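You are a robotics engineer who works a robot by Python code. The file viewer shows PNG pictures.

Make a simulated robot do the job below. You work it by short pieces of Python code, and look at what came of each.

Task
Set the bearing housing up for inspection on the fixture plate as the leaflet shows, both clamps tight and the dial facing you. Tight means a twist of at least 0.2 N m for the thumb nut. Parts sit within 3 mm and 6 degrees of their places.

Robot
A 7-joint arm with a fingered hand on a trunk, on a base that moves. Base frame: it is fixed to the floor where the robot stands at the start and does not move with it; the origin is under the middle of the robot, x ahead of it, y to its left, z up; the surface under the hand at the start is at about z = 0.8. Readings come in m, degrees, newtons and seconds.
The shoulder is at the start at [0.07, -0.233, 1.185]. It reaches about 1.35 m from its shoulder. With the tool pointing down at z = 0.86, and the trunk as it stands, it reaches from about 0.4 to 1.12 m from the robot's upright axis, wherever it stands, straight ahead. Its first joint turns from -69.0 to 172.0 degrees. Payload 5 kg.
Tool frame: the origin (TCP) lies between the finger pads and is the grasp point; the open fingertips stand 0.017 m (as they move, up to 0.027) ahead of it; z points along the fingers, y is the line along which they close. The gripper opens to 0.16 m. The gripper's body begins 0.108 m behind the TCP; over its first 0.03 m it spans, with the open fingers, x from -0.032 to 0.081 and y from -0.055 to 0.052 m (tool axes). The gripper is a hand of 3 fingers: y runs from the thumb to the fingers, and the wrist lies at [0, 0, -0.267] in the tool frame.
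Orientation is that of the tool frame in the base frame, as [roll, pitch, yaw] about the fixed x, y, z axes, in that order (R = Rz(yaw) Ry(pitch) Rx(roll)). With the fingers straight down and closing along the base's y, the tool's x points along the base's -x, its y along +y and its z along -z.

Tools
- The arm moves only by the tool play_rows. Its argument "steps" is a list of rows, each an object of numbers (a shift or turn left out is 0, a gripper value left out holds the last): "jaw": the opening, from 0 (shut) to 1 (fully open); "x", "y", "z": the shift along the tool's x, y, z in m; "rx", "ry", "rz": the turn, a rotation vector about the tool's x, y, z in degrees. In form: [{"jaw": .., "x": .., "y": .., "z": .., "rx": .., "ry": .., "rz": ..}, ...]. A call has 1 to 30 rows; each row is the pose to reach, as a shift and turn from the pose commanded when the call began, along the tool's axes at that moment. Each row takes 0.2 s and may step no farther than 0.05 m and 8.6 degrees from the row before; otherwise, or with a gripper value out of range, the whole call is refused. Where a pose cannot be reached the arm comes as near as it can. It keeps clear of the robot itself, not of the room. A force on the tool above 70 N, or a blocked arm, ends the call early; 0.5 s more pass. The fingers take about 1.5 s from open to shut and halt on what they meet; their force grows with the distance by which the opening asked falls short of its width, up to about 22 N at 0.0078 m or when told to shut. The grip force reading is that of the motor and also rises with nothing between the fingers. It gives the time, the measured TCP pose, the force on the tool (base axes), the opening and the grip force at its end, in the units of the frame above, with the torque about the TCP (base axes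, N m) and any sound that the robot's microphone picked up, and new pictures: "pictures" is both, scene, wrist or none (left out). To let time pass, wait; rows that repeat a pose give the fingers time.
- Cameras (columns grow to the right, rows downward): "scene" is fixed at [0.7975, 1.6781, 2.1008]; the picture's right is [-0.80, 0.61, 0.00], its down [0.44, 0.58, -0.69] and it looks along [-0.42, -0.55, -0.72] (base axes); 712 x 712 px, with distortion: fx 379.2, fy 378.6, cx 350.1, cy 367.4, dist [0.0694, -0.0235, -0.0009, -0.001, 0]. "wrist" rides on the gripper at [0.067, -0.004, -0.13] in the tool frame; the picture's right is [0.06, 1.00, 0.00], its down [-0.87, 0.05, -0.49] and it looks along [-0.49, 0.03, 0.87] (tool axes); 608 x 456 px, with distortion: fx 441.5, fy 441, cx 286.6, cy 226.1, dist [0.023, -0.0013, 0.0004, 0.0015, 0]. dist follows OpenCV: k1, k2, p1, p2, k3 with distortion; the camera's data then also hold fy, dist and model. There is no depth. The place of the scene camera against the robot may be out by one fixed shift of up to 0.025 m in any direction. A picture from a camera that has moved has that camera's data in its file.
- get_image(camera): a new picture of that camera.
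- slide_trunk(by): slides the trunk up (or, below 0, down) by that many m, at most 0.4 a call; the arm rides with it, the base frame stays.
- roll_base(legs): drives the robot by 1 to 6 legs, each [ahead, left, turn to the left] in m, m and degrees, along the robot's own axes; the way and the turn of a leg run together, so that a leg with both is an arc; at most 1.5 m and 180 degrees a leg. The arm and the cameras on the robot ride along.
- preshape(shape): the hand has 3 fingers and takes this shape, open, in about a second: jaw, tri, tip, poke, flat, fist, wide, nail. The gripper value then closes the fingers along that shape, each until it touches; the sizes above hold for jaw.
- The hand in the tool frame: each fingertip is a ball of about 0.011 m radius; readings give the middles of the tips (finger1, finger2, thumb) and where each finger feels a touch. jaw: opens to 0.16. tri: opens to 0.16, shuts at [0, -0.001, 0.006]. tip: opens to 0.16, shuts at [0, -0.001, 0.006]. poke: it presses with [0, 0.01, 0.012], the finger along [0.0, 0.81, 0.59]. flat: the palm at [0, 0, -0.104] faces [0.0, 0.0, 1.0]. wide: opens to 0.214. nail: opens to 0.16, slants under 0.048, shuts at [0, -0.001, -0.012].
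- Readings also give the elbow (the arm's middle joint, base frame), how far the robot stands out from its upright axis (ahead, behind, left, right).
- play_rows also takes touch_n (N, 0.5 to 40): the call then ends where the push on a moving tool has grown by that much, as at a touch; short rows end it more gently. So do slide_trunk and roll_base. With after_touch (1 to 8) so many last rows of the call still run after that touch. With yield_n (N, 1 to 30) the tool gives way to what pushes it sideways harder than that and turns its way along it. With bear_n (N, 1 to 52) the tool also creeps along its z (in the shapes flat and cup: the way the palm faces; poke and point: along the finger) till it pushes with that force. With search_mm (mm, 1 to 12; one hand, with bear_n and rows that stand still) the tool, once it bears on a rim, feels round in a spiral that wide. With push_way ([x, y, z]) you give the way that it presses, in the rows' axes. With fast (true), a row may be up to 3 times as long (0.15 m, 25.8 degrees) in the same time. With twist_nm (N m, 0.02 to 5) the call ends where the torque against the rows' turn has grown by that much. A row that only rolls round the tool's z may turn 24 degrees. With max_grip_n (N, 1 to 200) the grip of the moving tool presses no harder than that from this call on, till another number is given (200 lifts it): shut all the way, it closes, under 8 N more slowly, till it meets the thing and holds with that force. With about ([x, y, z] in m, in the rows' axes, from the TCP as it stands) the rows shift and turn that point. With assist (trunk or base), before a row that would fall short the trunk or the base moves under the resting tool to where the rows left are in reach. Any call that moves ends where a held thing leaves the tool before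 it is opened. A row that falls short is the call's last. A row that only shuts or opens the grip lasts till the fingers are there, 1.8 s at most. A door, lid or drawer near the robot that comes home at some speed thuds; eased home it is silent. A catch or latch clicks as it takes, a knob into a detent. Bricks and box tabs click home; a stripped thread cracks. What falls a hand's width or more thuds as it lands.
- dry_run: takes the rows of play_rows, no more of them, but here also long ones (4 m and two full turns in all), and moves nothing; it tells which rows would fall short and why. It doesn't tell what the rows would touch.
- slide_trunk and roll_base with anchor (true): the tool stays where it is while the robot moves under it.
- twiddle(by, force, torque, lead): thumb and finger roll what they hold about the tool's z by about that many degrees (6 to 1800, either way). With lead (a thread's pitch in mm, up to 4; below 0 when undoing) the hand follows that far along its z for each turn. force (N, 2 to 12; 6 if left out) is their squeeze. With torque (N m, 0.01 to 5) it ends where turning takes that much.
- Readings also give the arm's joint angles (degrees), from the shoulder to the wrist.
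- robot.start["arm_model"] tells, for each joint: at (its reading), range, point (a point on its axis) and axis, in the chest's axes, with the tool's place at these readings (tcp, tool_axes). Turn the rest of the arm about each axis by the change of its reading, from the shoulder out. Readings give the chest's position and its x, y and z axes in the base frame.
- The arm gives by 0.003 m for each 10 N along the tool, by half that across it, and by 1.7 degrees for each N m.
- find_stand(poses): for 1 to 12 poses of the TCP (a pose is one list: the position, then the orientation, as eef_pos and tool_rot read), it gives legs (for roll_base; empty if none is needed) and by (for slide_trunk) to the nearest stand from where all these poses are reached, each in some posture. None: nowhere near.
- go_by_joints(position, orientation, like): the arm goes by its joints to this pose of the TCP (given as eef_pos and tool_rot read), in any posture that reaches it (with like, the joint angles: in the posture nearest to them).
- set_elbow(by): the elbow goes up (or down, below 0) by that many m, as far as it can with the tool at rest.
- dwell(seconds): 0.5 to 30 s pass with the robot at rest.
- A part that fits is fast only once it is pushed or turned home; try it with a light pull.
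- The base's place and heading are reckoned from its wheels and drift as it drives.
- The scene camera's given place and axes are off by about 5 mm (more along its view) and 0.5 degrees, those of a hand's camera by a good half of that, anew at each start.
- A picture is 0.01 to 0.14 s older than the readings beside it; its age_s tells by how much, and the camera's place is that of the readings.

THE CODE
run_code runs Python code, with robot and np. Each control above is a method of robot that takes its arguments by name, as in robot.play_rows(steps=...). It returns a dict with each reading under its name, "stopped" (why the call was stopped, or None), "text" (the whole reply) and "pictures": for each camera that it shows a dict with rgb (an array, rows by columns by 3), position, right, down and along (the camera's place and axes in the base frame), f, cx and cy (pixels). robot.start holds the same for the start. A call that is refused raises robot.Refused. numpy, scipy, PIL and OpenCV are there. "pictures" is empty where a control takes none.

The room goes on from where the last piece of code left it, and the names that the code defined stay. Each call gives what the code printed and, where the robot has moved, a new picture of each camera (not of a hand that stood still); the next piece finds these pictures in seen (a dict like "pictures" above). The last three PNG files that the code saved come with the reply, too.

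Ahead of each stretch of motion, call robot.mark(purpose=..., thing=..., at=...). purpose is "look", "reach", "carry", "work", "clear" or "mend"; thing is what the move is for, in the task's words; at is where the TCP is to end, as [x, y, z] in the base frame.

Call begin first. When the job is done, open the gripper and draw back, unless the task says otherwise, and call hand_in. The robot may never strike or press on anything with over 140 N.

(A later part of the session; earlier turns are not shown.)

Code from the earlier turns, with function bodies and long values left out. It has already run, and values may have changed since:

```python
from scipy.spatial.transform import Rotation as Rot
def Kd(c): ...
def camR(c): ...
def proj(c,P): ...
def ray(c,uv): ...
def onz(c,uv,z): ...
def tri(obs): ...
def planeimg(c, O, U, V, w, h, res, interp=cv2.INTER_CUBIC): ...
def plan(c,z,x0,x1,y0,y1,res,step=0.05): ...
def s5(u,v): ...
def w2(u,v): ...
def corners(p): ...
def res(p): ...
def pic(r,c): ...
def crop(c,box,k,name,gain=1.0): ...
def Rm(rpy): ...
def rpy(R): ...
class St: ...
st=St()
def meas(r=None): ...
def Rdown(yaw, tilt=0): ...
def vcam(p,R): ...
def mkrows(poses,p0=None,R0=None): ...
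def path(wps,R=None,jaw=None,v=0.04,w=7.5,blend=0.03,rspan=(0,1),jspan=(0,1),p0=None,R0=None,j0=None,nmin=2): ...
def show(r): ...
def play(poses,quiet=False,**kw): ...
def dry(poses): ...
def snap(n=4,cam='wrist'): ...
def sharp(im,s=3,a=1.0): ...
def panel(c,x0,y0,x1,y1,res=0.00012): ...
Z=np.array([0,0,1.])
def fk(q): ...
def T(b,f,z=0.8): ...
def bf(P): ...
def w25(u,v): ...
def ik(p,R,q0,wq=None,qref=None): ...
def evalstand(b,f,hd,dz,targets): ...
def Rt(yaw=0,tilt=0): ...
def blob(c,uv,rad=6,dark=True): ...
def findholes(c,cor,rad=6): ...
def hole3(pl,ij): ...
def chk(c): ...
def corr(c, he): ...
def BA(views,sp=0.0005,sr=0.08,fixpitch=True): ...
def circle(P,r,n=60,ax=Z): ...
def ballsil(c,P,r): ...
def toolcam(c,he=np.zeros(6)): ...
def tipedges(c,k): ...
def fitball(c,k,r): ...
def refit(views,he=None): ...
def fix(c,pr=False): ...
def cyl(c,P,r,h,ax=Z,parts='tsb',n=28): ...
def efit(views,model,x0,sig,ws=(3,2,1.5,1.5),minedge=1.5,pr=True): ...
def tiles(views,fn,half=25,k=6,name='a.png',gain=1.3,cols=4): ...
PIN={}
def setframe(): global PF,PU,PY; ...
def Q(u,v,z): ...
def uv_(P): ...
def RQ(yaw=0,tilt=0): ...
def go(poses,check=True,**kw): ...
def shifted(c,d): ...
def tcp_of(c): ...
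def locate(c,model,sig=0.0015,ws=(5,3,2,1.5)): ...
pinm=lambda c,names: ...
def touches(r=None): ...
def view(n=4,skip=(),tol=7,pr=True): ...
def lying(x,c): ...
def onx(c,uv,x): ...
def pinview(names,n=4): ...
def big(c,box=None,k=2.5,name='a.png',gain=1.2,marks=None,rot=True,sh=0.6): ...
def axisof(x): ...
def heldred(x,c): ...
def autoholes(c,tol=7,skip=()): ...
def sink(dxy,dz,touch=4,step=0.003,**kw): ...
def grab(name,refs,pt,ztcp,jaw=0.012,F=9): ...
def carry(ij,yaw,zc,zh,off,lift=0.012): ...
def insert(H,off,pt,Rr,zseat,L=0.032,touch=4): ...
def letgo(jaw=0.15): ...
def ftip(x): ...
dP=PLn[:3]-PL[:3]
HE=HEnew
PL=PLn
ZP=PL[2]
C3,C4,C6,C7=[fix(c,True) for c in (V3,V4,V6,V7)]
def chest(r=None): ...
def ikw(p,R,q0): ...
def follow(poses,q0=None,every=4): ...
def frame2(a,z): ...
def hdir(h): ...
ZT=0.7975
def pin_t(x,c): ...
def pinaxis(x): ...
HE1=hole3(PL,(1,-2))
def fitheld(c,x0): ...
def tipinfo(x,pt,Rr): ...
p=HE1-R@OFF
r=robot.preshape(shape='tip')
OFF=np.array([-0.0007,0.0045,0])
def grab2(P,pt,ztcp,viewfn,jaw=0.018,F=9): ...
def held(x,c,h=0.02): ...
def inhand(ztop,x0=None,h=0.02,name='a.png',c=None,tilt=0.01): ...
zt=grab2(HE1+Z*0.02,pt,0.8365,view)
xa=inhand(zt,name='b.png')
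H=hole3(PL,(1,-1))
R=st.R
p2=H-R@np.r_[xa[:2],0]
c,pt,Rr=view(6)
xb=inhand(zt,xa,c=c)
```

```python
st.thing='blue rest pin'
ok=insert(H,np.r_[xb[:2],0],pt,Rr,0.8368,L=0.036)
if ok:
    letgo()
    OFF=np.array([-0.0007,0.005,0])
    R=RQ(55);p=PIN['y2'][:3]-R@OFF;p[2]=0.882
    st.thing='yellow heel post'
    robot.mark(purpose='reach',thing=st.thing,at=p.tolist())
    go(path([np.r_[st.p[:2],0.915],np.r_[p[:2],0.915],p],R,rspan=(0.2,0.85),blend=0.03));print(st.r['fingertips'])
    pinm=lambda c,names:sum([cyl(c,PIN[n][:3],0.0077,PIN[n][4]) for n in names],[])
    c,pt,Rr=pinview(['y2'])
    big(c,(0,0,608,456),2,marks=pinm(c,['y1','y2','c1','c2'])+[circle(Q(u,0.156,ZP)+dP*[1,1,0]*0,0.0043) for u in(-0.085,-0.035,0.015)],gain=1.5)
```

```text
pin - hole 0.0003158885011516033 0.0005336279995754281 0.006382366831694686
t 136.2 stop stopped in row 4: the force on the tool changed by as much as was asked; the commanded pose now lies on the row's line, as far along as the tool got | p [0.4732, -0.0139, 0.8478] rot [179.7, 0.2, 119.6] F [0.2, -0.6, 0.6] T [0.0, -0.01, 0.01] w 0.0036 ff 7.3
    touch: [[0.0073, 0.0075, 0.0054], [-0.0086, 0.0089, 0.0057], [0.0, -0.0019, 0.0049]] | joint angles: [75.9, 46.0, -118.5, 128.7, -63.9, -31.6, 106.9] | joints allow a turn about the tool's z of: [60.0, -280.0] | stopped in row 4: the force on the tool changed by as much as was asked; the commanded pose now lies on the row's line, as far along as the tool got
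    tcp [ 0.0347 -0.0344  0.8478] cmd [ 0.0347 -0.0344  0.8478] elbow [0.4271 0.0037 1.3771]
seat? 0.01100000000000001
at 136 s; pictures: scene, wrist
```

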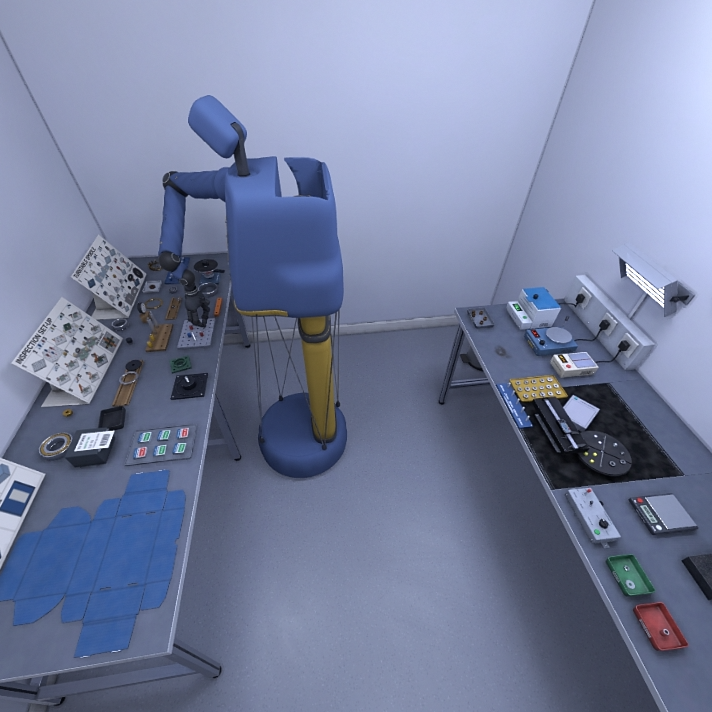

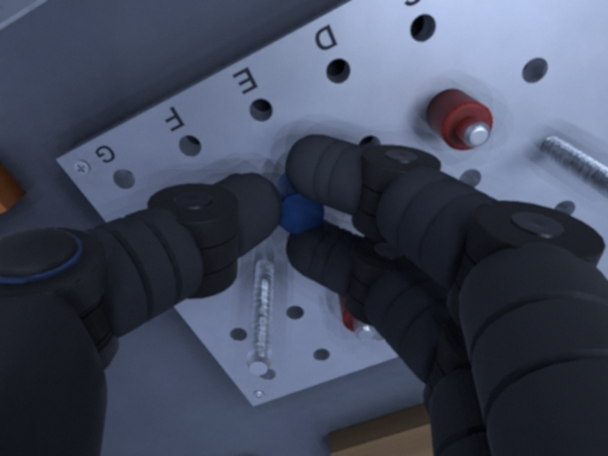

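```python
c,pt,Rr=view(10);ztop=pt[2]-(ZP+0.0315);print(ztop)
xb=inhand(ztop,np.r_[xb[:2],ztop,0,0],c=c,tilt=3)
print('hole in tool',Rr.T@(H-pt),'tip',xb[:3]-axisof(xb)*0.032)
big(c,(260,160,330,240),11,'b.png',gain=2.5,marks=cyl(c,H+Z*0.0315,0.0076,0.02,parts='tb'))
```

```text
7 holes
pose fix [-0.1492 -1.4058  0.2309 -0.0852 -0.0994  0.1025] res px 0.15945629125554422
seen tcp [ 0.0342 -0.0351  0.8477] tilt [-0.0331  0.0081 -0.1192] cmd [ 0.0347 -0.0344  0.8478] meas [ 0.0347 -0.0344  0.8478]
0.003922467640589122
fit [-0.0012  0.0064  0.0039  1.34   -1.8724] med px 0.12 used [31]
hole in tool [-0.0022  0.0059  0.0355] tip [-0.0005  0.0053  0.0359]
at 136 s; pictures: a.png, b.png
```

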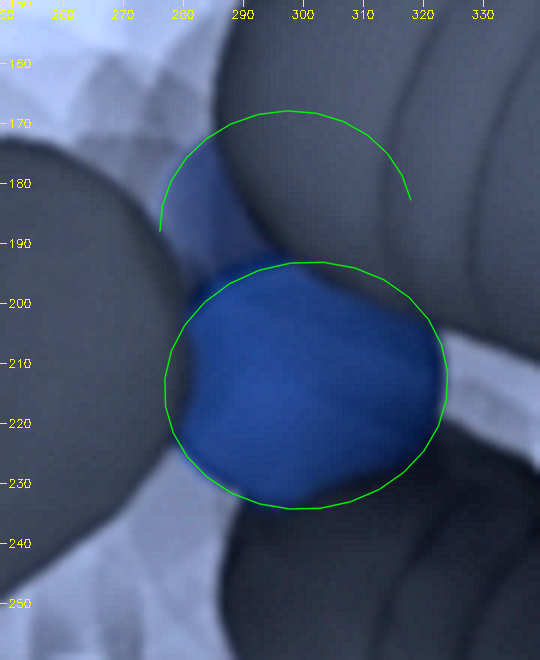

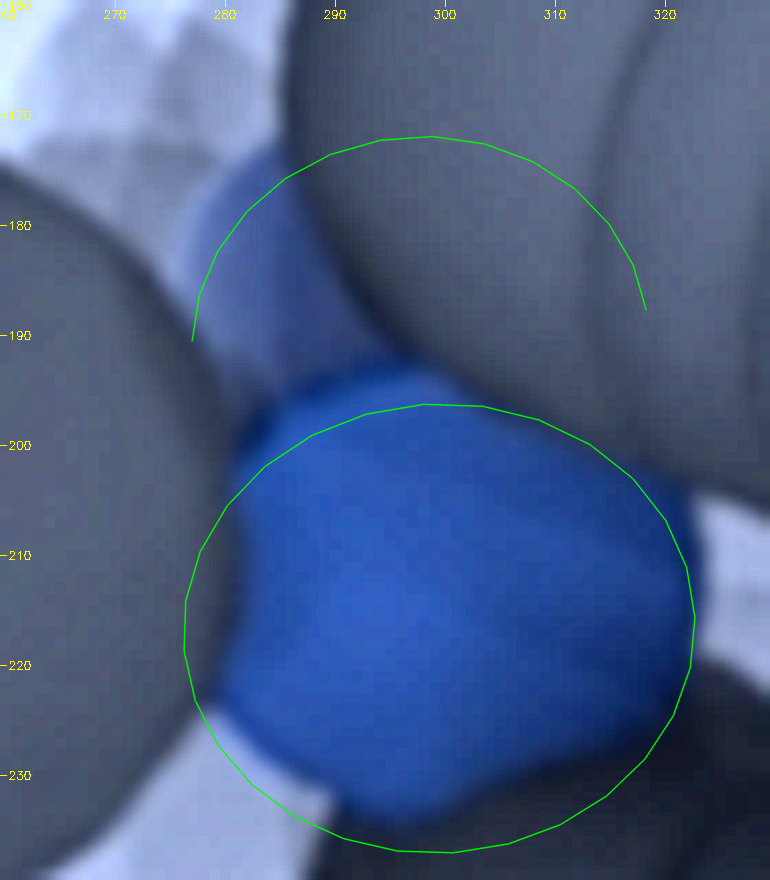

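```python
d=st.R@np.array([-0.0014,0.0003,0]);p=st.p+d
r=go([(p+Z*0.0005,st.R),(p,st.R)]+[(p-Z*0.0026*k,st.R) for k in range(1,6)],touch_n=4)
ok=meas()[0][2]<0.839
def next_y(name,yaw,via):
    global c,pt,Rr
    R=RQ(yaw);p=PIN[name][:3]-R@OFF;p[2]=0.882
    robot.mark(purpose='reach',thing=st.thing,at=p.tolist())
    go(path([np.r_[st.p[:2],0.915]]+via+[np.r_[p[:2],0.915],p],R,rspan=(0.2,0.85),blend=0.03));print(st.r['fingertips'])
    c,pt,Rr=pinview([name])
    big(c,(0,0,608,456),2,marks=pinm(c,['y1','y2','c1','c2']),gain=1.5)
pinm=lambda c,names:sum([cyl(c,PIN[n][:3],0.0077,PIN[n][4]) for n in names],[])
if ok:
    letgo();OFF=np.array([-0.0007,0.005,0]);st.thing='yellow heel post'
    next_y('y2',55,[])
```

```text
t 138.4 stop stopped in row 7: the force on the tool changed by as much as was asked; the commanded pose now lies on the row's line, as far along as the tool got | p [0.4732, -0.0129, 0.8375] rot [179.7, 0.2, 119.6] F [0.5, -1.1, 1.5] T [0.02, -0.02, 0.0] w 0.0028 ff 7.6
    touch: [[0.0071, 0.0068, 0.0057], [-0.0076, 0.0089, 0.0064], [-0.0003, -0.0019, 0.0059]] | joint angles: [74.8, 45.9, -118.4, 127.5, -63.1, -32.2, 105.7] | joints allow a turn about the tool's z of: [70.0, -280.0] | stopped in row 7: the force on the tool changed by as much as was asked; the commanded pose now lies on the row's line, as far along as the tool got
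    tcp [ 0.0339 -0.0349  0.8375] cmd [ 0.0339 -0.0349  0.8375] elbow [0.4267 0.0011 1.3679]
t 143.7 stop None | p [0.7421, -0.0393, 0.8807] rot [-179.9, -0.1, -155.9] F [0.0, 0.9, -0.3] T [-0.02, -0.01, 0.0] w 0.0251 ff 0.2
    joint angles: [85.5, 27.8, -116.0, 102.2, -63.5, -10.0, 17.6] | joints allow a turn about the tool's z of: [160.0, -200.0]
    tcp [-0.0802  0.21    0.8807] cmd [-0.0816  0.2077  0.882 ] elbow [0.2755 0.1097 1.439 ]
[[0.0151, 0.0236, 0.0064], [-0.0157, 0.0227, 0.0055], [0.0001, -0.0239, 0.0051]]
fit [-0.0007 -0.0005 -0.0031] med px 0.45 used [59]
seen tcp [-0.0802  0.21    0.8787] cmd [-0.0816  0.2077  0.882 ] meas [-0.0802  0.21    0.8807]
at 144 s; pictures: scene, wrist, a.png
```

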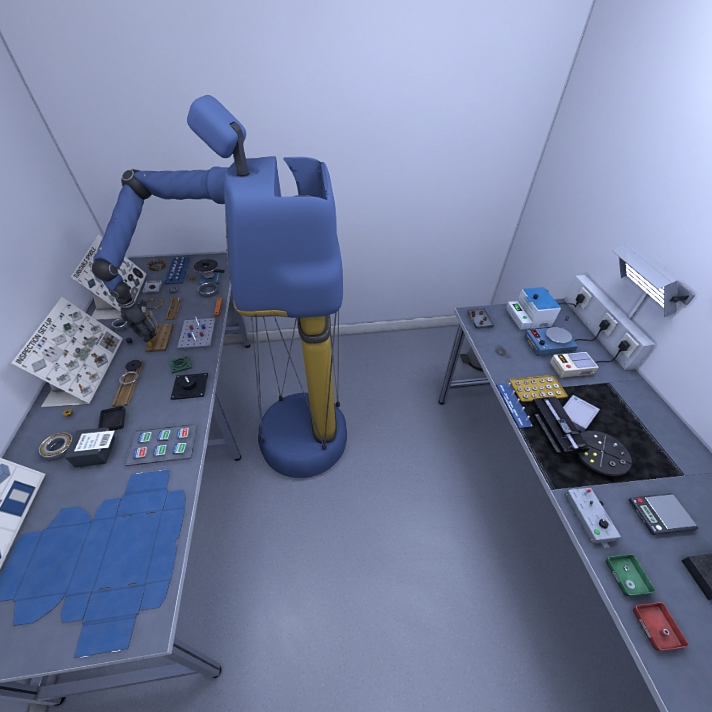

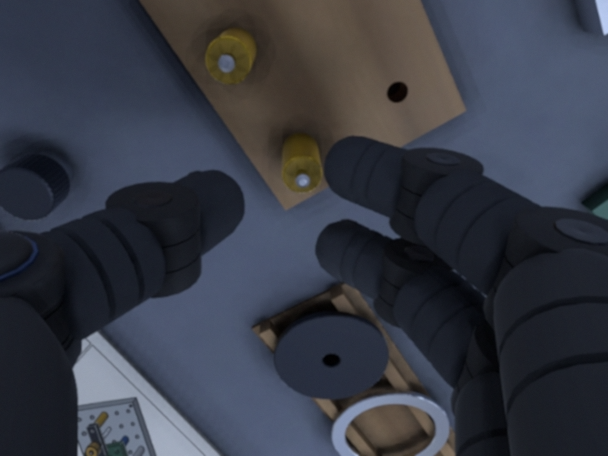

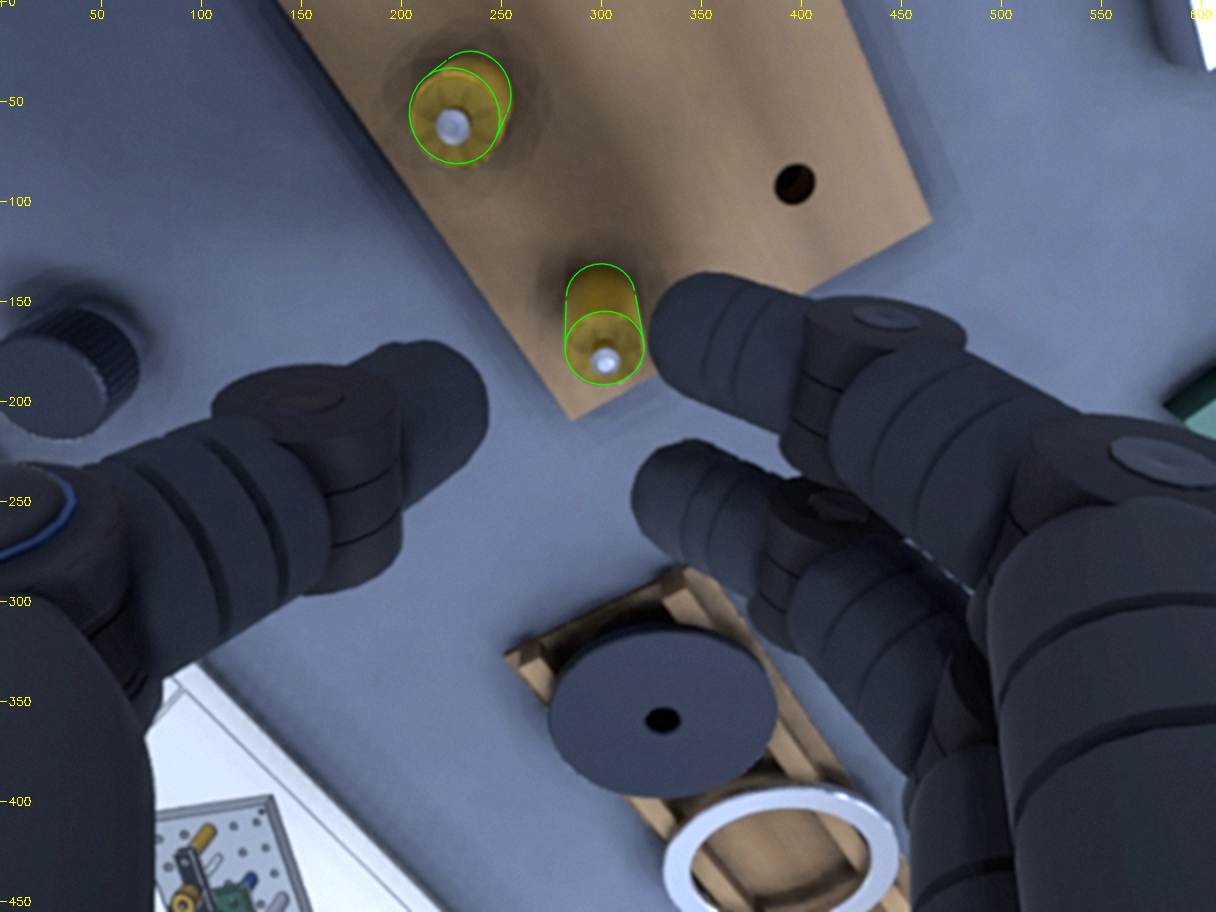

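```python
RH={n:np.r_[PIN[n][:2],ZP] for n in('b1','b2','r1','r2','y1','y2','c1','c2')}
def pinview(names,n=4,holes=()):
    md=lambda c:sum([cyl(c,PIN[k][:3],0.0079,PIN[k][4]) for k in names],[])+[circle(RH[k],0.0043,30) for k in holes]
    c=locate(fix(snap(n)),md,sig=0.001);pt,Rr=tcp_of(c);print('seen tcp',uv_(pt),'cmd',uv_(st.p),'meas',uv_(meas()[0]));return c,pt,Rr
vf=lambda:pinview(['y2','y1'],holes=['r2'])
c,pt,Rr=vf()
zt=grab2(PIN['y2'][:3],pt,0.8465,vf,jaw=0.016)
assert st.r['finger_force']>3
Y0=snap(8);xa=inhand(zt,h=0.03,name='b.png',c=Y0);zpick=meas()[0][2]
robot.mark(purpose='carry',thing=st.thing,at=(hole3(PL,(-3,0))+Z*0.035).tolist())
H=carry((-3,0),60,0.897,0.8465+0.012+0.005,np.r_[xa[:2],0],lift=0.014)
c,pt,Rr=view(8);xb=inhand(zt,xa,h=0.03,c=c)
```

```text
fit [-0.0016 -0.001  -0.001 ] med px 0.35 used [140]
seen tcp [-0.0793  0.2095  0.8808] cmd [-0.0816  0.2077  0.882 ] meas [-0.0802  0.21    0.8807]
fit [-0.0018 -0.0003  0.0001] med px 0.36 used [147]
seen tcp [-0.0813  0.2092  0.8445] cmd [-0.0833  0.2063  0.8475] meas [-0.0827  0.2099  0.8447]
pin in tool [-0.      0.0064  0.0024]
t 146.1 stop None | p [0.7423, -0.0348, 0.8454] rot [-179.9, 0.0, -155.9] F [-0.1, -0.5, 0.6] T [0.02, 0.05, -0.02] w 0.0025 ff 6.1
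    touch: [[0.0067, 0.0089, 0.0058], [-0.0071, 0.008, 0.0058], [0.0, -0.0039, 0.0051]] | joint angles: [82.7, 26.9, -116.5, 99.8, -61.8, -11.7, 16.2] | joints allow a turn about the tool's z of: [160.0, -200.0]
    tcp [-0.0842  0.2079  0.8454] cmd [-0.0836  0.2048  0.8475] elbow [0.2664 0.1096 1.4159]
[[0.0148, 0.0117, 0.0057], [-0.0152, 0.0121, 0.0061], [0.0, -0.0133, 0.0047]]
fit [ 0.0002  0.0045  0.0024 -0.0003 -0.0009] med px 0.28 used [34]
t 148.8 stop None | p [0.5709, 0.0715, 0.8645] rot [179.9, -0.6, -150.8] F [-0.1, 0.6, 0.3] T [-0.04, 0.0, 0.01] w 0.002 ff 8.7
    touch: [[0.0071, 0.009, 0.006], [-0.0071, 0.0074, 0.0058], [0.0006, -0.0028, 0.0052]] | joint angles: [81.1, 28.8, -119.9, 123.8, -65.3, -24.9, 30.9] | joints allow a turn about the tool's z of: [140.0, -210.0]
    tcp [-0.0885  0.0062  0.8645] cmd [-0.0879  0.004   0.8635] elbow [0.2851 0.1029 1.3994]
[[0.0148, 0.0117, 0.0057], [-0.0152, 0.0121, 0.0061], [0.0001, -0.0119, 0.0043]]
6 holes
pose fix [ 0.454  -2.2308 -0.2267 -0.0341 -0.0127 -0.0414] res px 0.1171069920133116
seen tcp [-0.0865  0.0058  0.863 ] tilt [-0.1666  0.3712 -0.2229] cmd [-0.0879  0.004   0.8635] meas [-0.0885  0.0062  0.8645]
fit [-0.0002  0.0051  0.0024  0.0001 -0.0018] med px 0.12 used [24]
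at 149 s; pictures: scene, wrist, b.png, a.png
```

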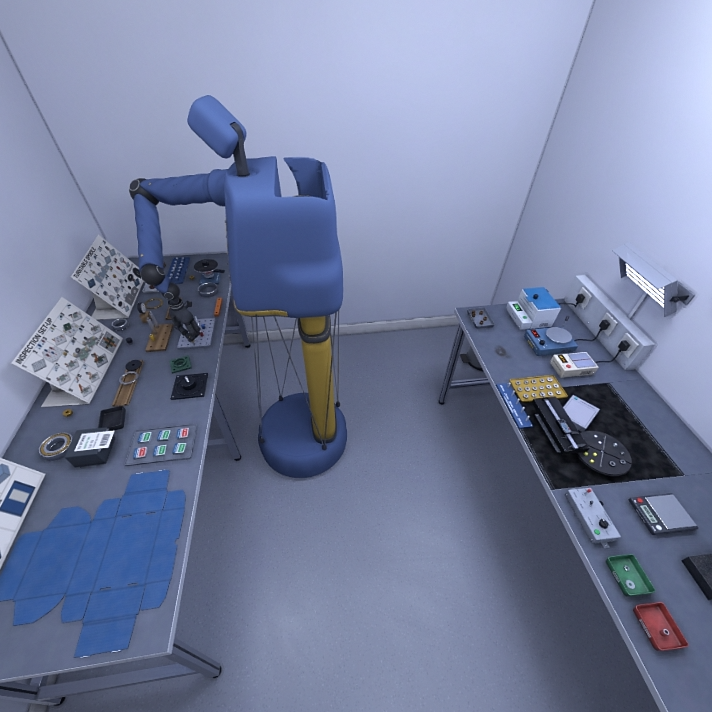

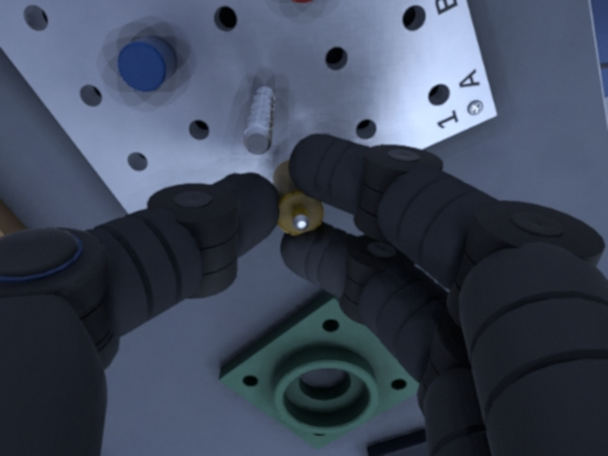

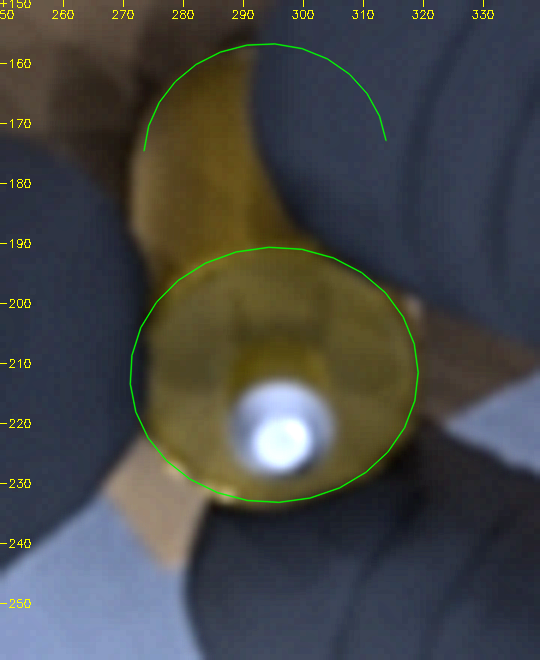

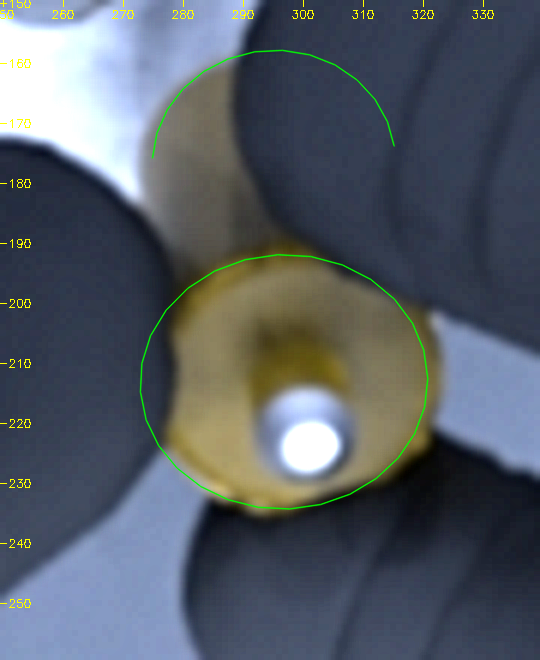

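```python
def put(H,tip_t,pt,Rr,L,viewfn=None,touch=4,tol=0.0005):
    """tip_t: spigot tip in the tool frame; L: how deep it goes"""
    viewfn=viewfn or view
    robot.mark(purpose='work',thing=st.thing,at=(H-Z*L-Rr@tip_t).tolist())
    e=pt+Rr@tip_t-H;print('tip - hole',np.array([e@PU,e@PF,e[2]]))
    p=st.p-e+Z*0.0025
    go([(st.p+(p-st.p)*[1,1,0.5],st.R),(p,st.R)],quiet=True)
    c,pt,Rr=viewfn();e=pt+Rr@tip_t-H;print('tip - hole',np.array([e@PU,e@PF,e[2]]))
    d=-e*[1,1,0]*0.9 if np.linalg.norm(e[:2])>tol else np.zeros(3)
    z0=meas()[0][2];sink(d,-(e[2]+L+0.002),touch=touch)
    left=e[2]+L-(z0-meas()[0][2]);print('left to go',left);return left<0.0028
ok=put(H,np.array([0,0.0046,zt+0.042]),pt,Rr,0.012)
if ok:
    letgo();next_y('y1',82,[])
```

```text
tip - hole [0.0015 0.0016 0.0063]
5 holes
pose fix [ 0.8113 -1.4967  0.0353 -0.0319 -0.0165 -0.0672] res px 0.0810502423030723
seen tcp [-0.0886  0.0034  0.8576] tilt [-0.2229  0.4898 -0.1958] cmd [-0.0894  0.0024  0.8597] meas [-0.0904  0.0036  0.8579]
tip - hole [-0.0005 -0.0008  0.0009]
t 151.5 stop stopped in row 5: the force on the tool changed by as much as was asked; the commanded pose now lies on the row's line, as far along as the tool got | p [0.5698, 0.0741, 0.8447] rot [179.9, -0.6, -150.8] F [-0.5, 0.7, 0.8] T [0.03, 0.04, 0.01] w 0.0019 ff 9.0
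    touch: [[0.0079, 0.0083, 0.0062], [-0.0079, 0.0069, 0.0058], [-0.0006, -0.0014, 0.0055]] | joint angles: [79.5, 28.6, -120.2, 122.2, -64.3, -26.0, 29.5] | joints allow a turn about the tool's z of: [140.0, -200.0] | stopped in row 5: the force on the tool changed by as much as was asked; the commanded pose now lies on the row's line, as far along as the tool got
    tcp [-0.0902  0.004   0.8447] cmd [-0.0902  0.004   0.8447] elbow [0.2841 0.0988 1.3861]
left to go -0.0002828979626006249
t 154.8 stop None | p [0.7171, -0.0825, 0.8862] rot [-179.8, 0.1, -128.6] F [0.1, 0.4, 0.5] T [0.02, 0.02, 0.01] w 0.0269 ff 0.1
    joint angles: [86.8, 32.3, -117.9, 103.9, -61.5, -10.0, -13.0] | joints allow a turn about the tool's z of: [190.0, -170.0]
    tcp [-0.0303  0.2105  0.8862] cmd [-0.0336  0.2089  0.882 ] elbow [0.3115 0.0962 1.4539]
[[0.015, 0.0235, 0.006], [-0.0144, 0.0231, 0.0062], [-0.0001, -0.0235, 0.0039]]
fit [-0.0016 -0.0013  0.0002] med px 0.31 used [59]
seen tcp [-0.0291  0.2093  0.8859] cmd [-0.0336  0.2089  0.882 ] meas [-0.0303  0.2105  0.8862]
at 155 s; pictures: scene, wrist, a.png
```

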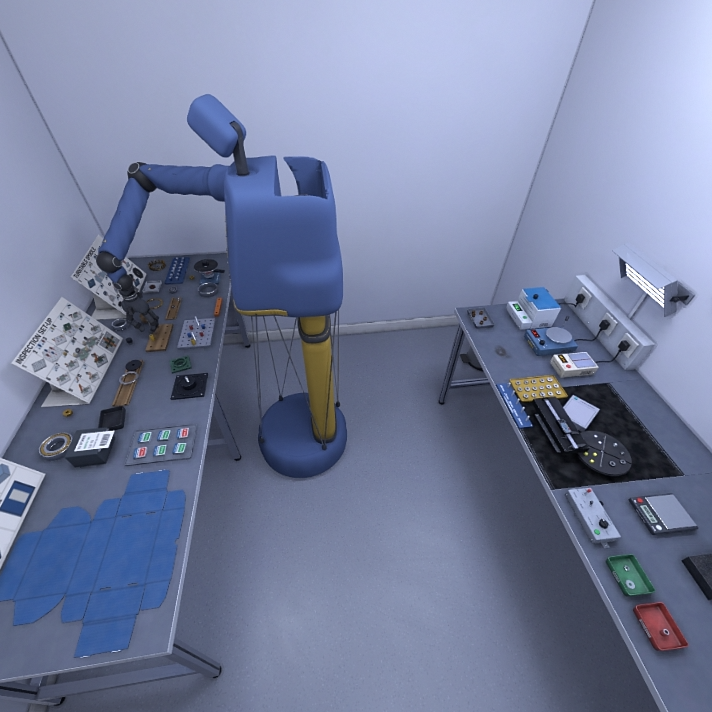

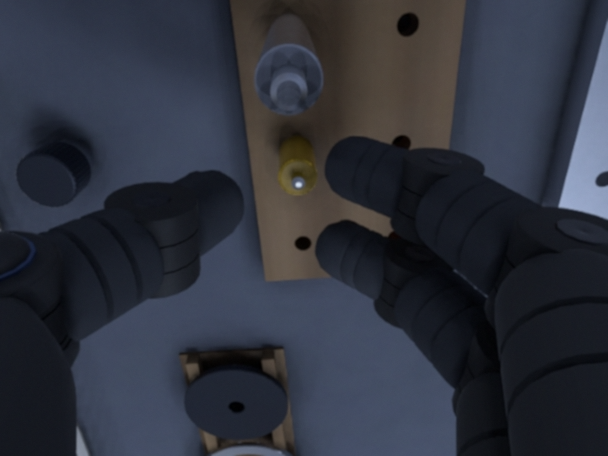

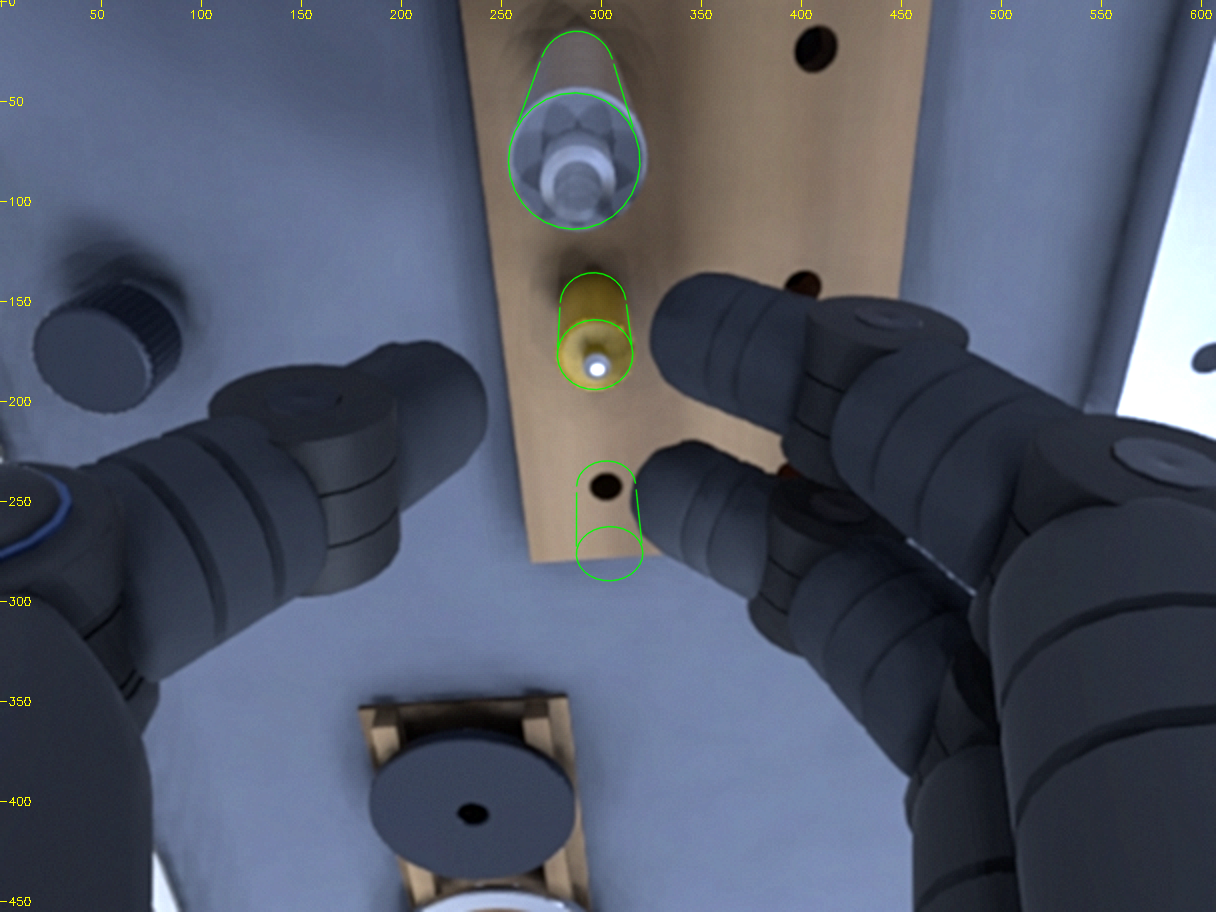

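```python
vf=lambda:pinview(['y1'],holes=['y2','b2'])
c,pt,Rr=vf()
zt=grab2(PIN['y1'][:3],pt,0.8465,vf,jaw=0.018)
assert st.r['finger_force']>3
Y0=snap(8);xa=inhand(zt,h=0.03,name='b.png',c=Y0)
R=RQ(120);H=hole3(PL,(3,0));p2=H-R@np.r_[xa[:2],0];p2[2]=0.866
robot.mark(purpose='carry',thing=st.thing,at=p2.tolist())
p0=st.p+Z*0.014
go([(st.p+Z*0.005,st.R),(p0,st.R)]+path([np.r_[st.p[:2],0.895],Q(-0.025,0.12,0.9),Q(0.095,0.07,0.9),np.r_[p2[:2],0.9],p2],R,blend=0.035,rspan=(0.3,0.8),v=0.035,p0=p0));print(st.r['fingertips'])
c,pt,Rr=view(8);xb=inhand(zt,xa,h=0.03,c=c,tilt=2)
```

```text
fit [-0.0012 -0.0009 -0.001 ] med px 0.25 used [118]
seen tcp [-0.0296  0.2094  0.8846] cmd [-0.0336  0.2089  0.882 ] meas [-0.0303  0.2105  0.8862]
fit [-0.0014  0.0001 -0.0005] med px 0.23 used [115]
seen tcp [-0.0333  0.2095  0.8443] cmd [-0.0368  0.2084  0.8444] meas [-0.0341  0.2093  0.8455]
pin in tool [-0.0009  0.0057  0.0021]
t 157.8 stop None | p [0.7177, -0.0764, 0.845] rot [-179.7, 0.3, -128.7] F [0.5, 0.6, -0.5] T [-0.01, 0.01, 0.02] w 0.0067 ff 4.8
    joint angles: [84.3, 30.9, -119.3, 101.2, -58.9, -11.4, -14.2] | joints allow a turn about the tool's z of: [190.0, -160.0]
    tcp [-0.0359  0.2079  0.845 ] cmd [-0.0371  0.2078  0.8444] elbow [0.3035 0.0978 1.4277]
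[[0.0152, 0.0093, 0.0062], [-0.0154, 0.0159, 0.0064], [-0.0004, -0.0162, 0.0052]]
fit [-0.0007  0.0041  0.0021  0.0003 -0.0003] med px 0.01 used [22]
t 161.9 stop None | p [0.4798, -0.0831, 0.8657] rot [-179.6, 0.0, -90.5] F [0.0, 0.4, -1.0] T [0.03, 0.03, 0.03] w 0.004 ff 8.8
    touch: [[0.0065, 0.0052, 0.0065], [-0.0088, 0.0081, 0.0051], [-0.0011, -0.0036, 0.0048]] | joint angles: [84.4, 50.7, -124.8, 126.4, -58.6, -25.6, -51.3] | joints allow a turn about the tool's z of: [220.0, -120.0]
    tcp [0.0909 0.0065 0.8657] cmd [0.0885 0.0039 0.866 ] elbow [ 0.4627 -0.0163  1.4351]
[[0.0152, 0.0075, 0.005], [-0.0151, 0.0141, 0.0065], [0.0001, -0.0117, 0.0033]]
12 holes
pose fix [ 0.1558 -1.7877  0.9749 -0.0872 -0.1637 -0.0375] res px 0.07932776410618382
seen tcp [0.091  0.0063 0.8641] tilt [ 0.0704 -0.2797  0.1082] cmd [0.0885 0.0039 0.866 ] meas [0.0909 0.0065 0.8657]
fit [-0.0005  0.0049  0.0021  5.0001 -1.4382] med px 0.00 used [14]
at 162 s; pictures: scene, wrist, b.png, a.png
```

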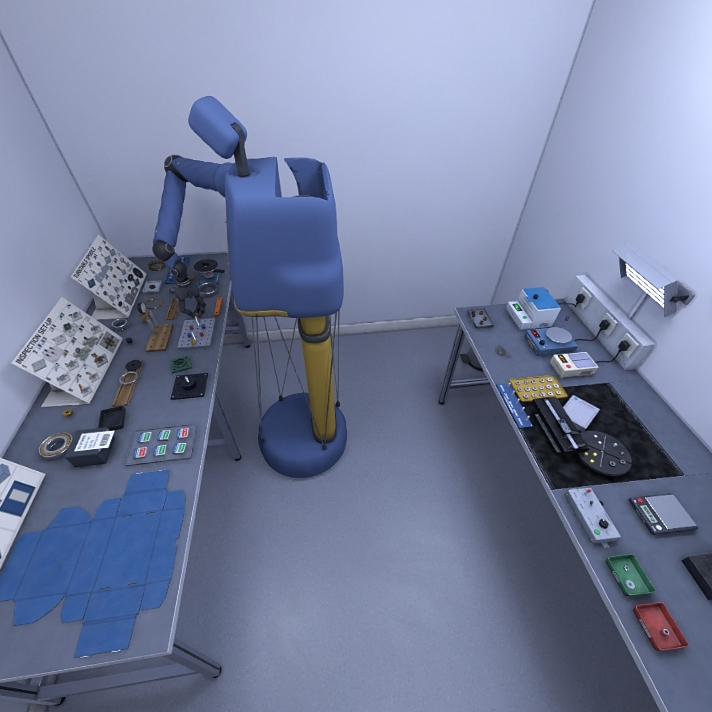

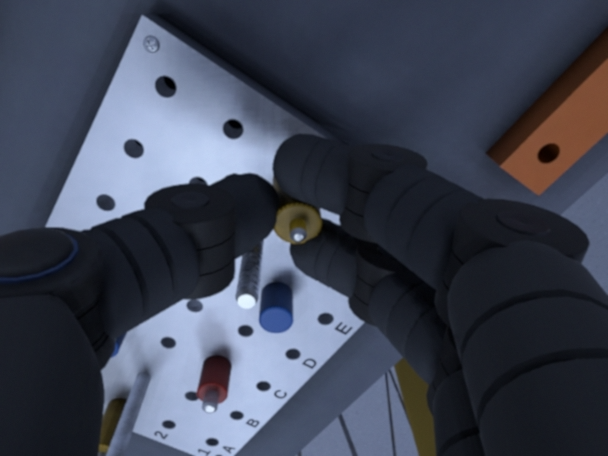

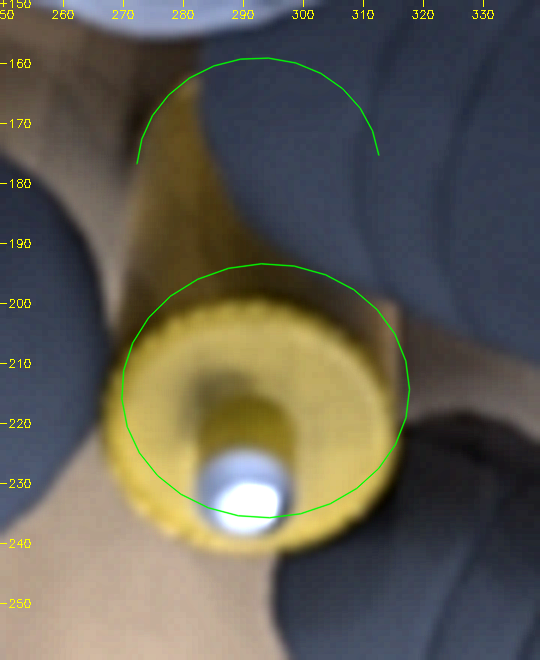

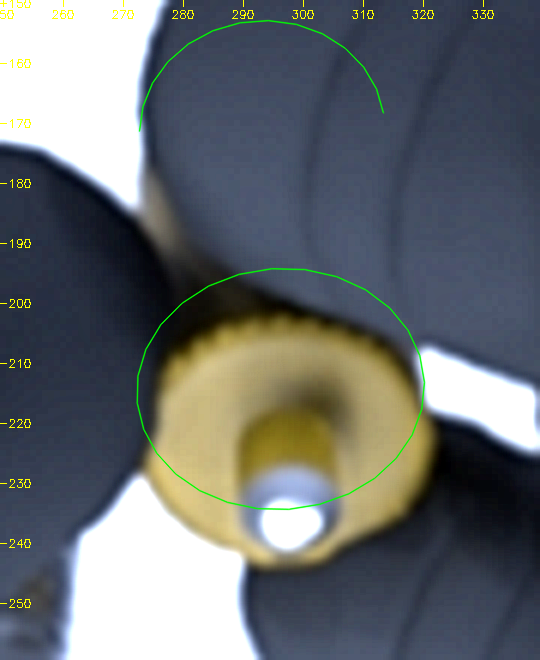

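```python
top=np.array([-0.0037,0.0056,0.002]);tip=np.array([-0.0003,0.0038,0.044]);a=(tip-top)/np.linalg.norm(tip-top)
def plumb(a,R):
    w=R@a;rv=np.cross(w,-Z);return Rot.from_rotvec(rv/np.linalg.norm(rv)*np.arcsin(np.linalg.norm(rv))).as_matrix()@R
Rn=plumb(a,st.R);e=pt+Rr@tip-H
pn=st.p+st.R@tip-e+Z*0.004-Rn@tip
go(path([pn],Rn,v=0.004,w=3),quiet=True)
c,pt,Rr=view(6);e=pt+Rr@tip-H;print('tip - hole',np.array([e@PU,e@PF,e[2]]))
robot.mark(purpose='work',thing=st.thing,at=(H-Z*0.012-Rr@tip).tolist())
z0=meas()[0][2];sink(-e*0.9,-(e[2]+0.014),touch=3.5);print('left',e[2]+0.012-(z0-meas()[0][2]))
c,pt,Rr=view(8);big(c,(250,150,340,260),6,gain=2,marks=cyl(c,H+Z*0.03,0.0079,0.03,parts='tsb'))
```

```text
10 holes
pose fix [ 0.7307 -1.578  -0.7001  0.0154 -0.1245 -0.0869] res px 0.08150995598782576
seen tcp [0.0911 0.0059 0.8606] tilt [ 0.125  -0.3588  0.1289] cmd [0.0882 0.0042 0.8619] meas [0.0898 0.0058 0.8602]
tip - hole [ 0.0004 -0.0008  0.0046]
t 164.5 stop None | p [0.4806, -0.0824, 0.8437] rot [178.0, 4.6, -90.6] F [-0.9, 0.5, 1.5] T [0.02, 0.02, 0.0] w 0.0023 ff 6.1
    touch: [[0.0056, 0.0068, 0.0058], [-0.0082, 0.0093, 0.0061], [-0.0009, -0.0028, 0.0057]] | joint angles: [82.5, 51.4, -123.9, 122.3, -56.2, -19.5, -56.2] | joints allow a turn about the tool's z of: [230.0, -120.0]
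    tcp [0.0899 0.0068 0.8437] cmd [0.0879 0.0049 0.8432] elbow [ 0.4664 -0.0249  1.4262]
left 0.00014723581858232596
7 holes
pose fix [ 2.125  -1.5789 -0.0971  0.0029 -0.0971 -0.064 ] res px 0.07279836380604751
seen tcp [0.0907 0.0071 0.8429] tilt [ 0.0995 -0.399   0.1233] cmd [0.0879 0.0049 0.8432] meas [0.0899 0.0068 0.8437]
at 164 s; pictures: scene, wrist, a.png
```

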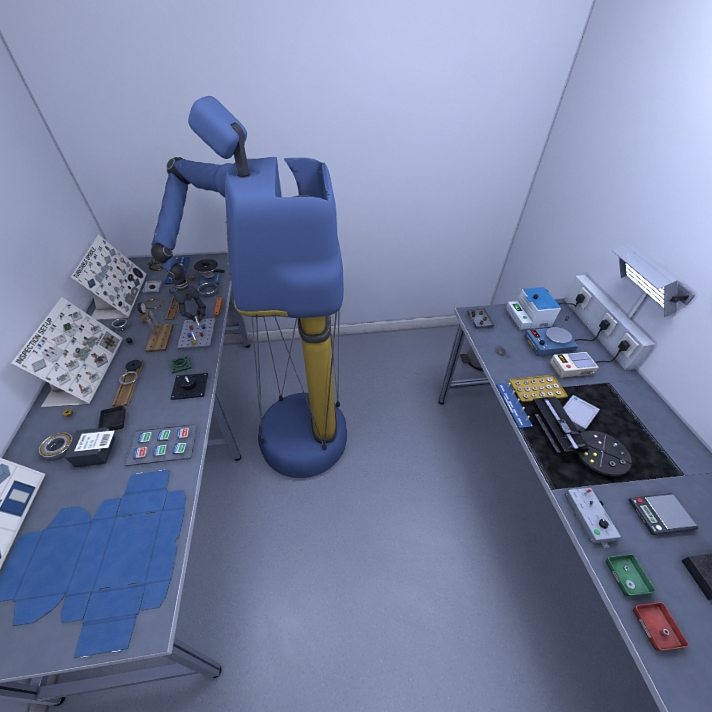

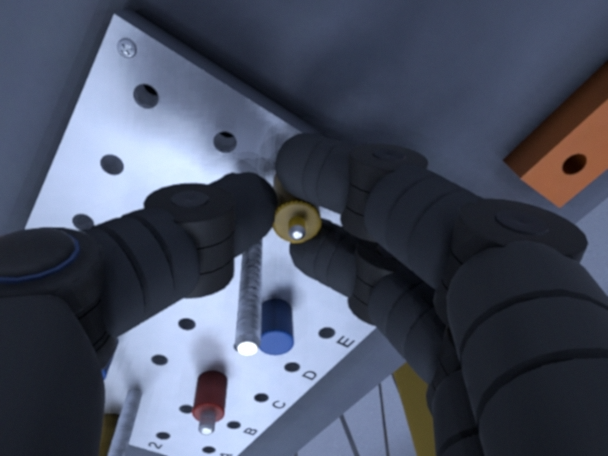

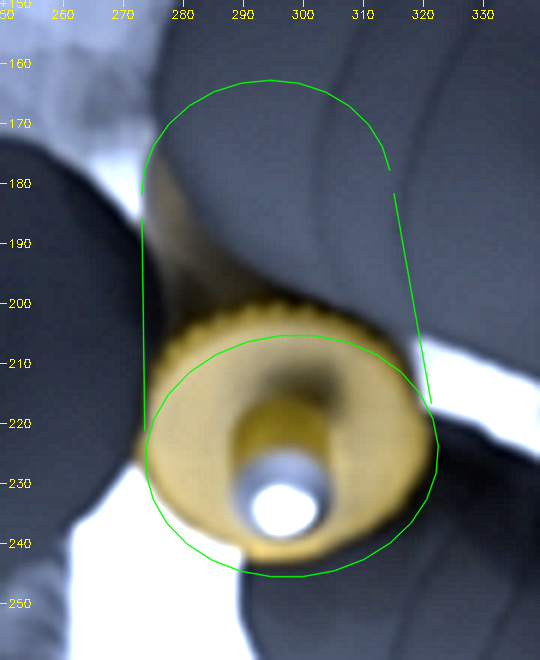

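```python
letgo()
def rect(P,a,b,yaw,n=10):
    f=hdir(yaw);u=np.cross(f,Z);C_=[P+u*a*i+f*b*j for i,j in((1,1),(-1,1),(-1,-1),(1,-1))]
    return [C_[k]+(C_[(k+1)%4]-C_[k])*np.linspace(0.06,0.94,n)[:,None] for k in range(4)]
def hous(x,c):
    u,v,yaw,zf,hs,rh,zb,ro,ri,pit=x;P=Q(u,v,zf);f=hdir(yaw);r_=np.cross(f,Z)
    return rect(P,hs,hs,yaw)+[circle(P+r_*pit*i+f*pit*j,rh,14) for i in(-1,1) for j in(-1,1)]+[circle(Q(u,v,zb),ro,36),circle(Q(u,v,zb),ri,36)]
hp=[uv_(onz(C3,uv,ZT+0.01)) for uv in[(539.5,54),(574.7,87.5),(538,127.5),(503,95)]];print(np.array(hp))
m=np.mean(hp,0);d=hp[1]-hp[0];yw=np.degrees(np.arctan2(-d[0],d[1]));print(m,yw)
xh=efit([C3,C4],hous,[m[0],m[1],yw,ZT+0.01,0.043,0.0042,ZT+0.022,0.026,0.021,0.03],[.002,.002,3,.002,.002,.0005,.004,.002,.002,.0005],ws=(3,2,1.5,1.5))
tiles([C3,C4],lambda c:hous(xh,c),half=65,k=5)
```

```text
[[-0.2396  0.0092  0.8075]
 [-0.2563  0.0665  0.8075]
 [-0.1985  0.0831  0.8075]
 [-0.182   0.0258  0.8075]]
[-0.2191  0.0462  0.8075] 16.235978236934006
fit [-0.2189  0.0459 16.2706  0.8072  0.0429  0.0039  0.8188  0.0237  0.0237  0.03  ] med px 0.12 used [168, 136]
at 166 s; pictures: scene, wrist, a.png
```

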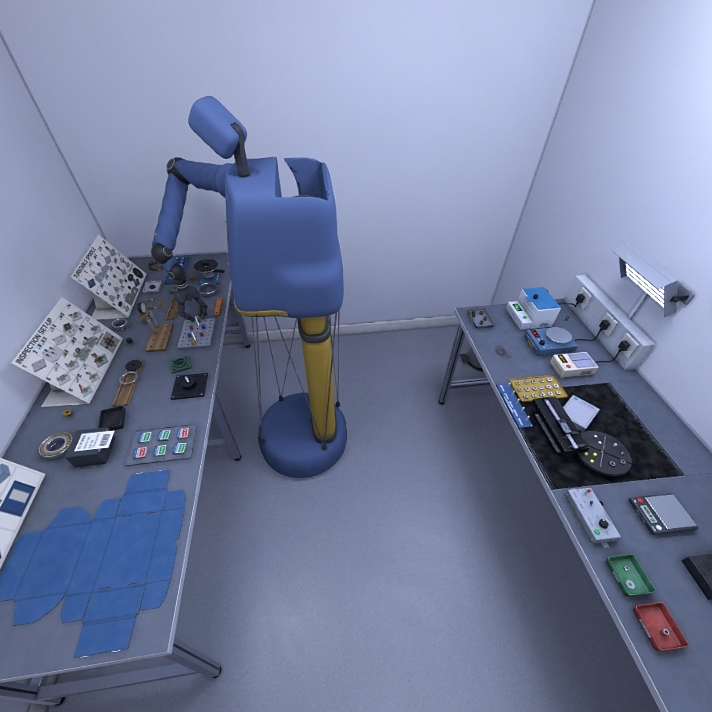

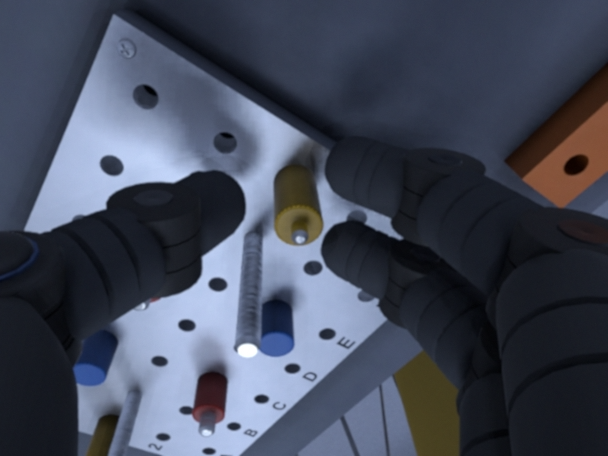

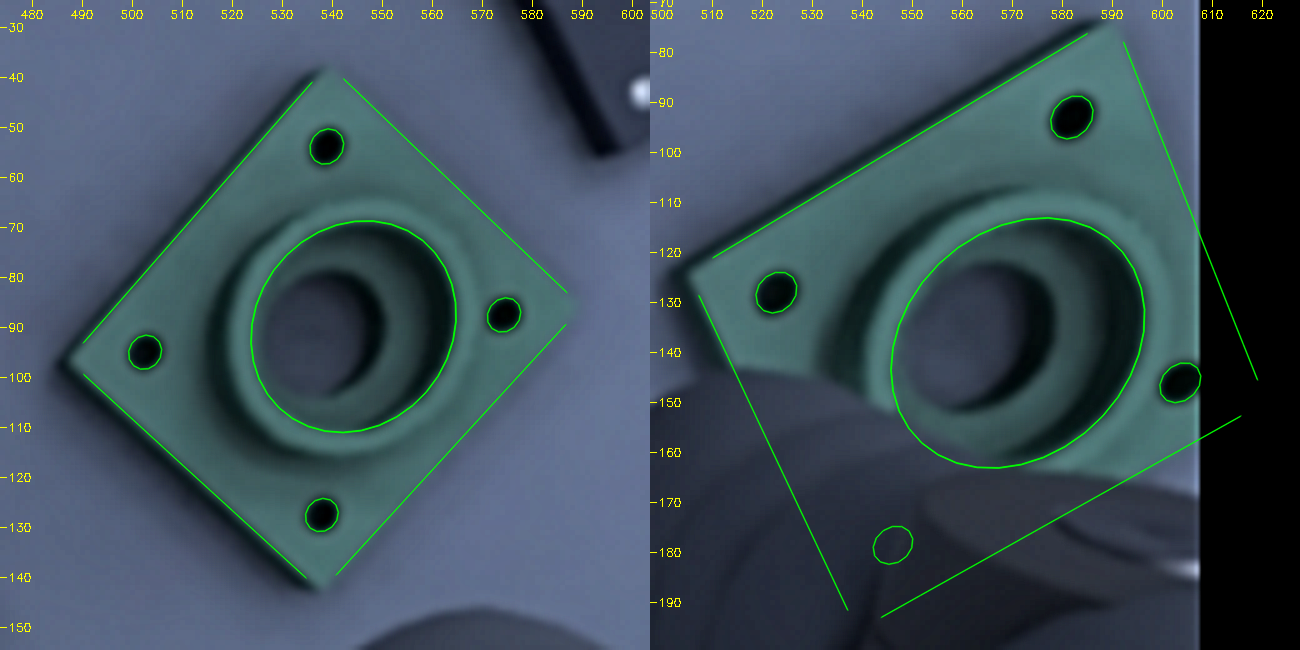

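```python
st.thing='bearing housing'
R=RQ(90+xh[2]);p=Q(xh[0],xh[1],0.875)
robot.mark(purpose='reach',thing=st.thing,at=p.tolist())
go(path([np.r_[st.p[:2],0.915],Q(-0.15,0.04,0.92),p],R,jaw=0.8,jspan=(0.2,1),rspan=(0.15,1),blend=0.04),max_grip_n=22,quiet=True)
r=robot.preshape(shape='nail');st.r=r;st.jaw=1.0
Hc=fix(snap(6));pt,Rr=tcp_of(Hc)
xh2=efit([Hc],hous,np.r_[xh[:7],0.029,0.0236,0.03],[.002,.002,2,.0001,.0002,.0003,.001,.001,.0005,.0001],ws=(5,3,2,1.5))
big(Hc,(130,20,450,300),3.5,marks=hous(xh2,Hc),gain=1.4)
p=Q(xh2[0],xh2[1],0.835)-(pt-st.p)*[1,1,0]*0.8
go(path([p],RQ(90+xh2[2]),jaw=0.41,v=0.012));print(st.r['fingertips'])
```

```text
fit [-0.222   0.0463 16.4139  0.8072  0.0433  0.0045  0.8093  0.0292  0.0257  0.0304] med px 0.17 used [141]
t 171.0 stop None | p [0.6728, 0.1653, 0.8341] rot [-179.6, 0.1, -104.1] F [0.1, 0.1, 0.7] T [-0.03, -0.01, 0.0] w 0.0837 ff 0.0
    joint angles: [78.4, 14.7, -117.2, 111.4, -65.4, -21.6, -12.5] | joints allow a turn about the tool's z of: [190.0, -170.0]
    tcp [-0.2211  0.0462  0.8341] cmd [-0.223   0.0444  0.835 ] elbow [0.1531 0.1352 1.3724]
[[0.0153, 0.0457, 0.0039], [-0.0146, 0.0465, 0.0041], [0.0004, -0.0591, 0.0049]]
at 171 s; pictures: scene, wrist, a.png
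```

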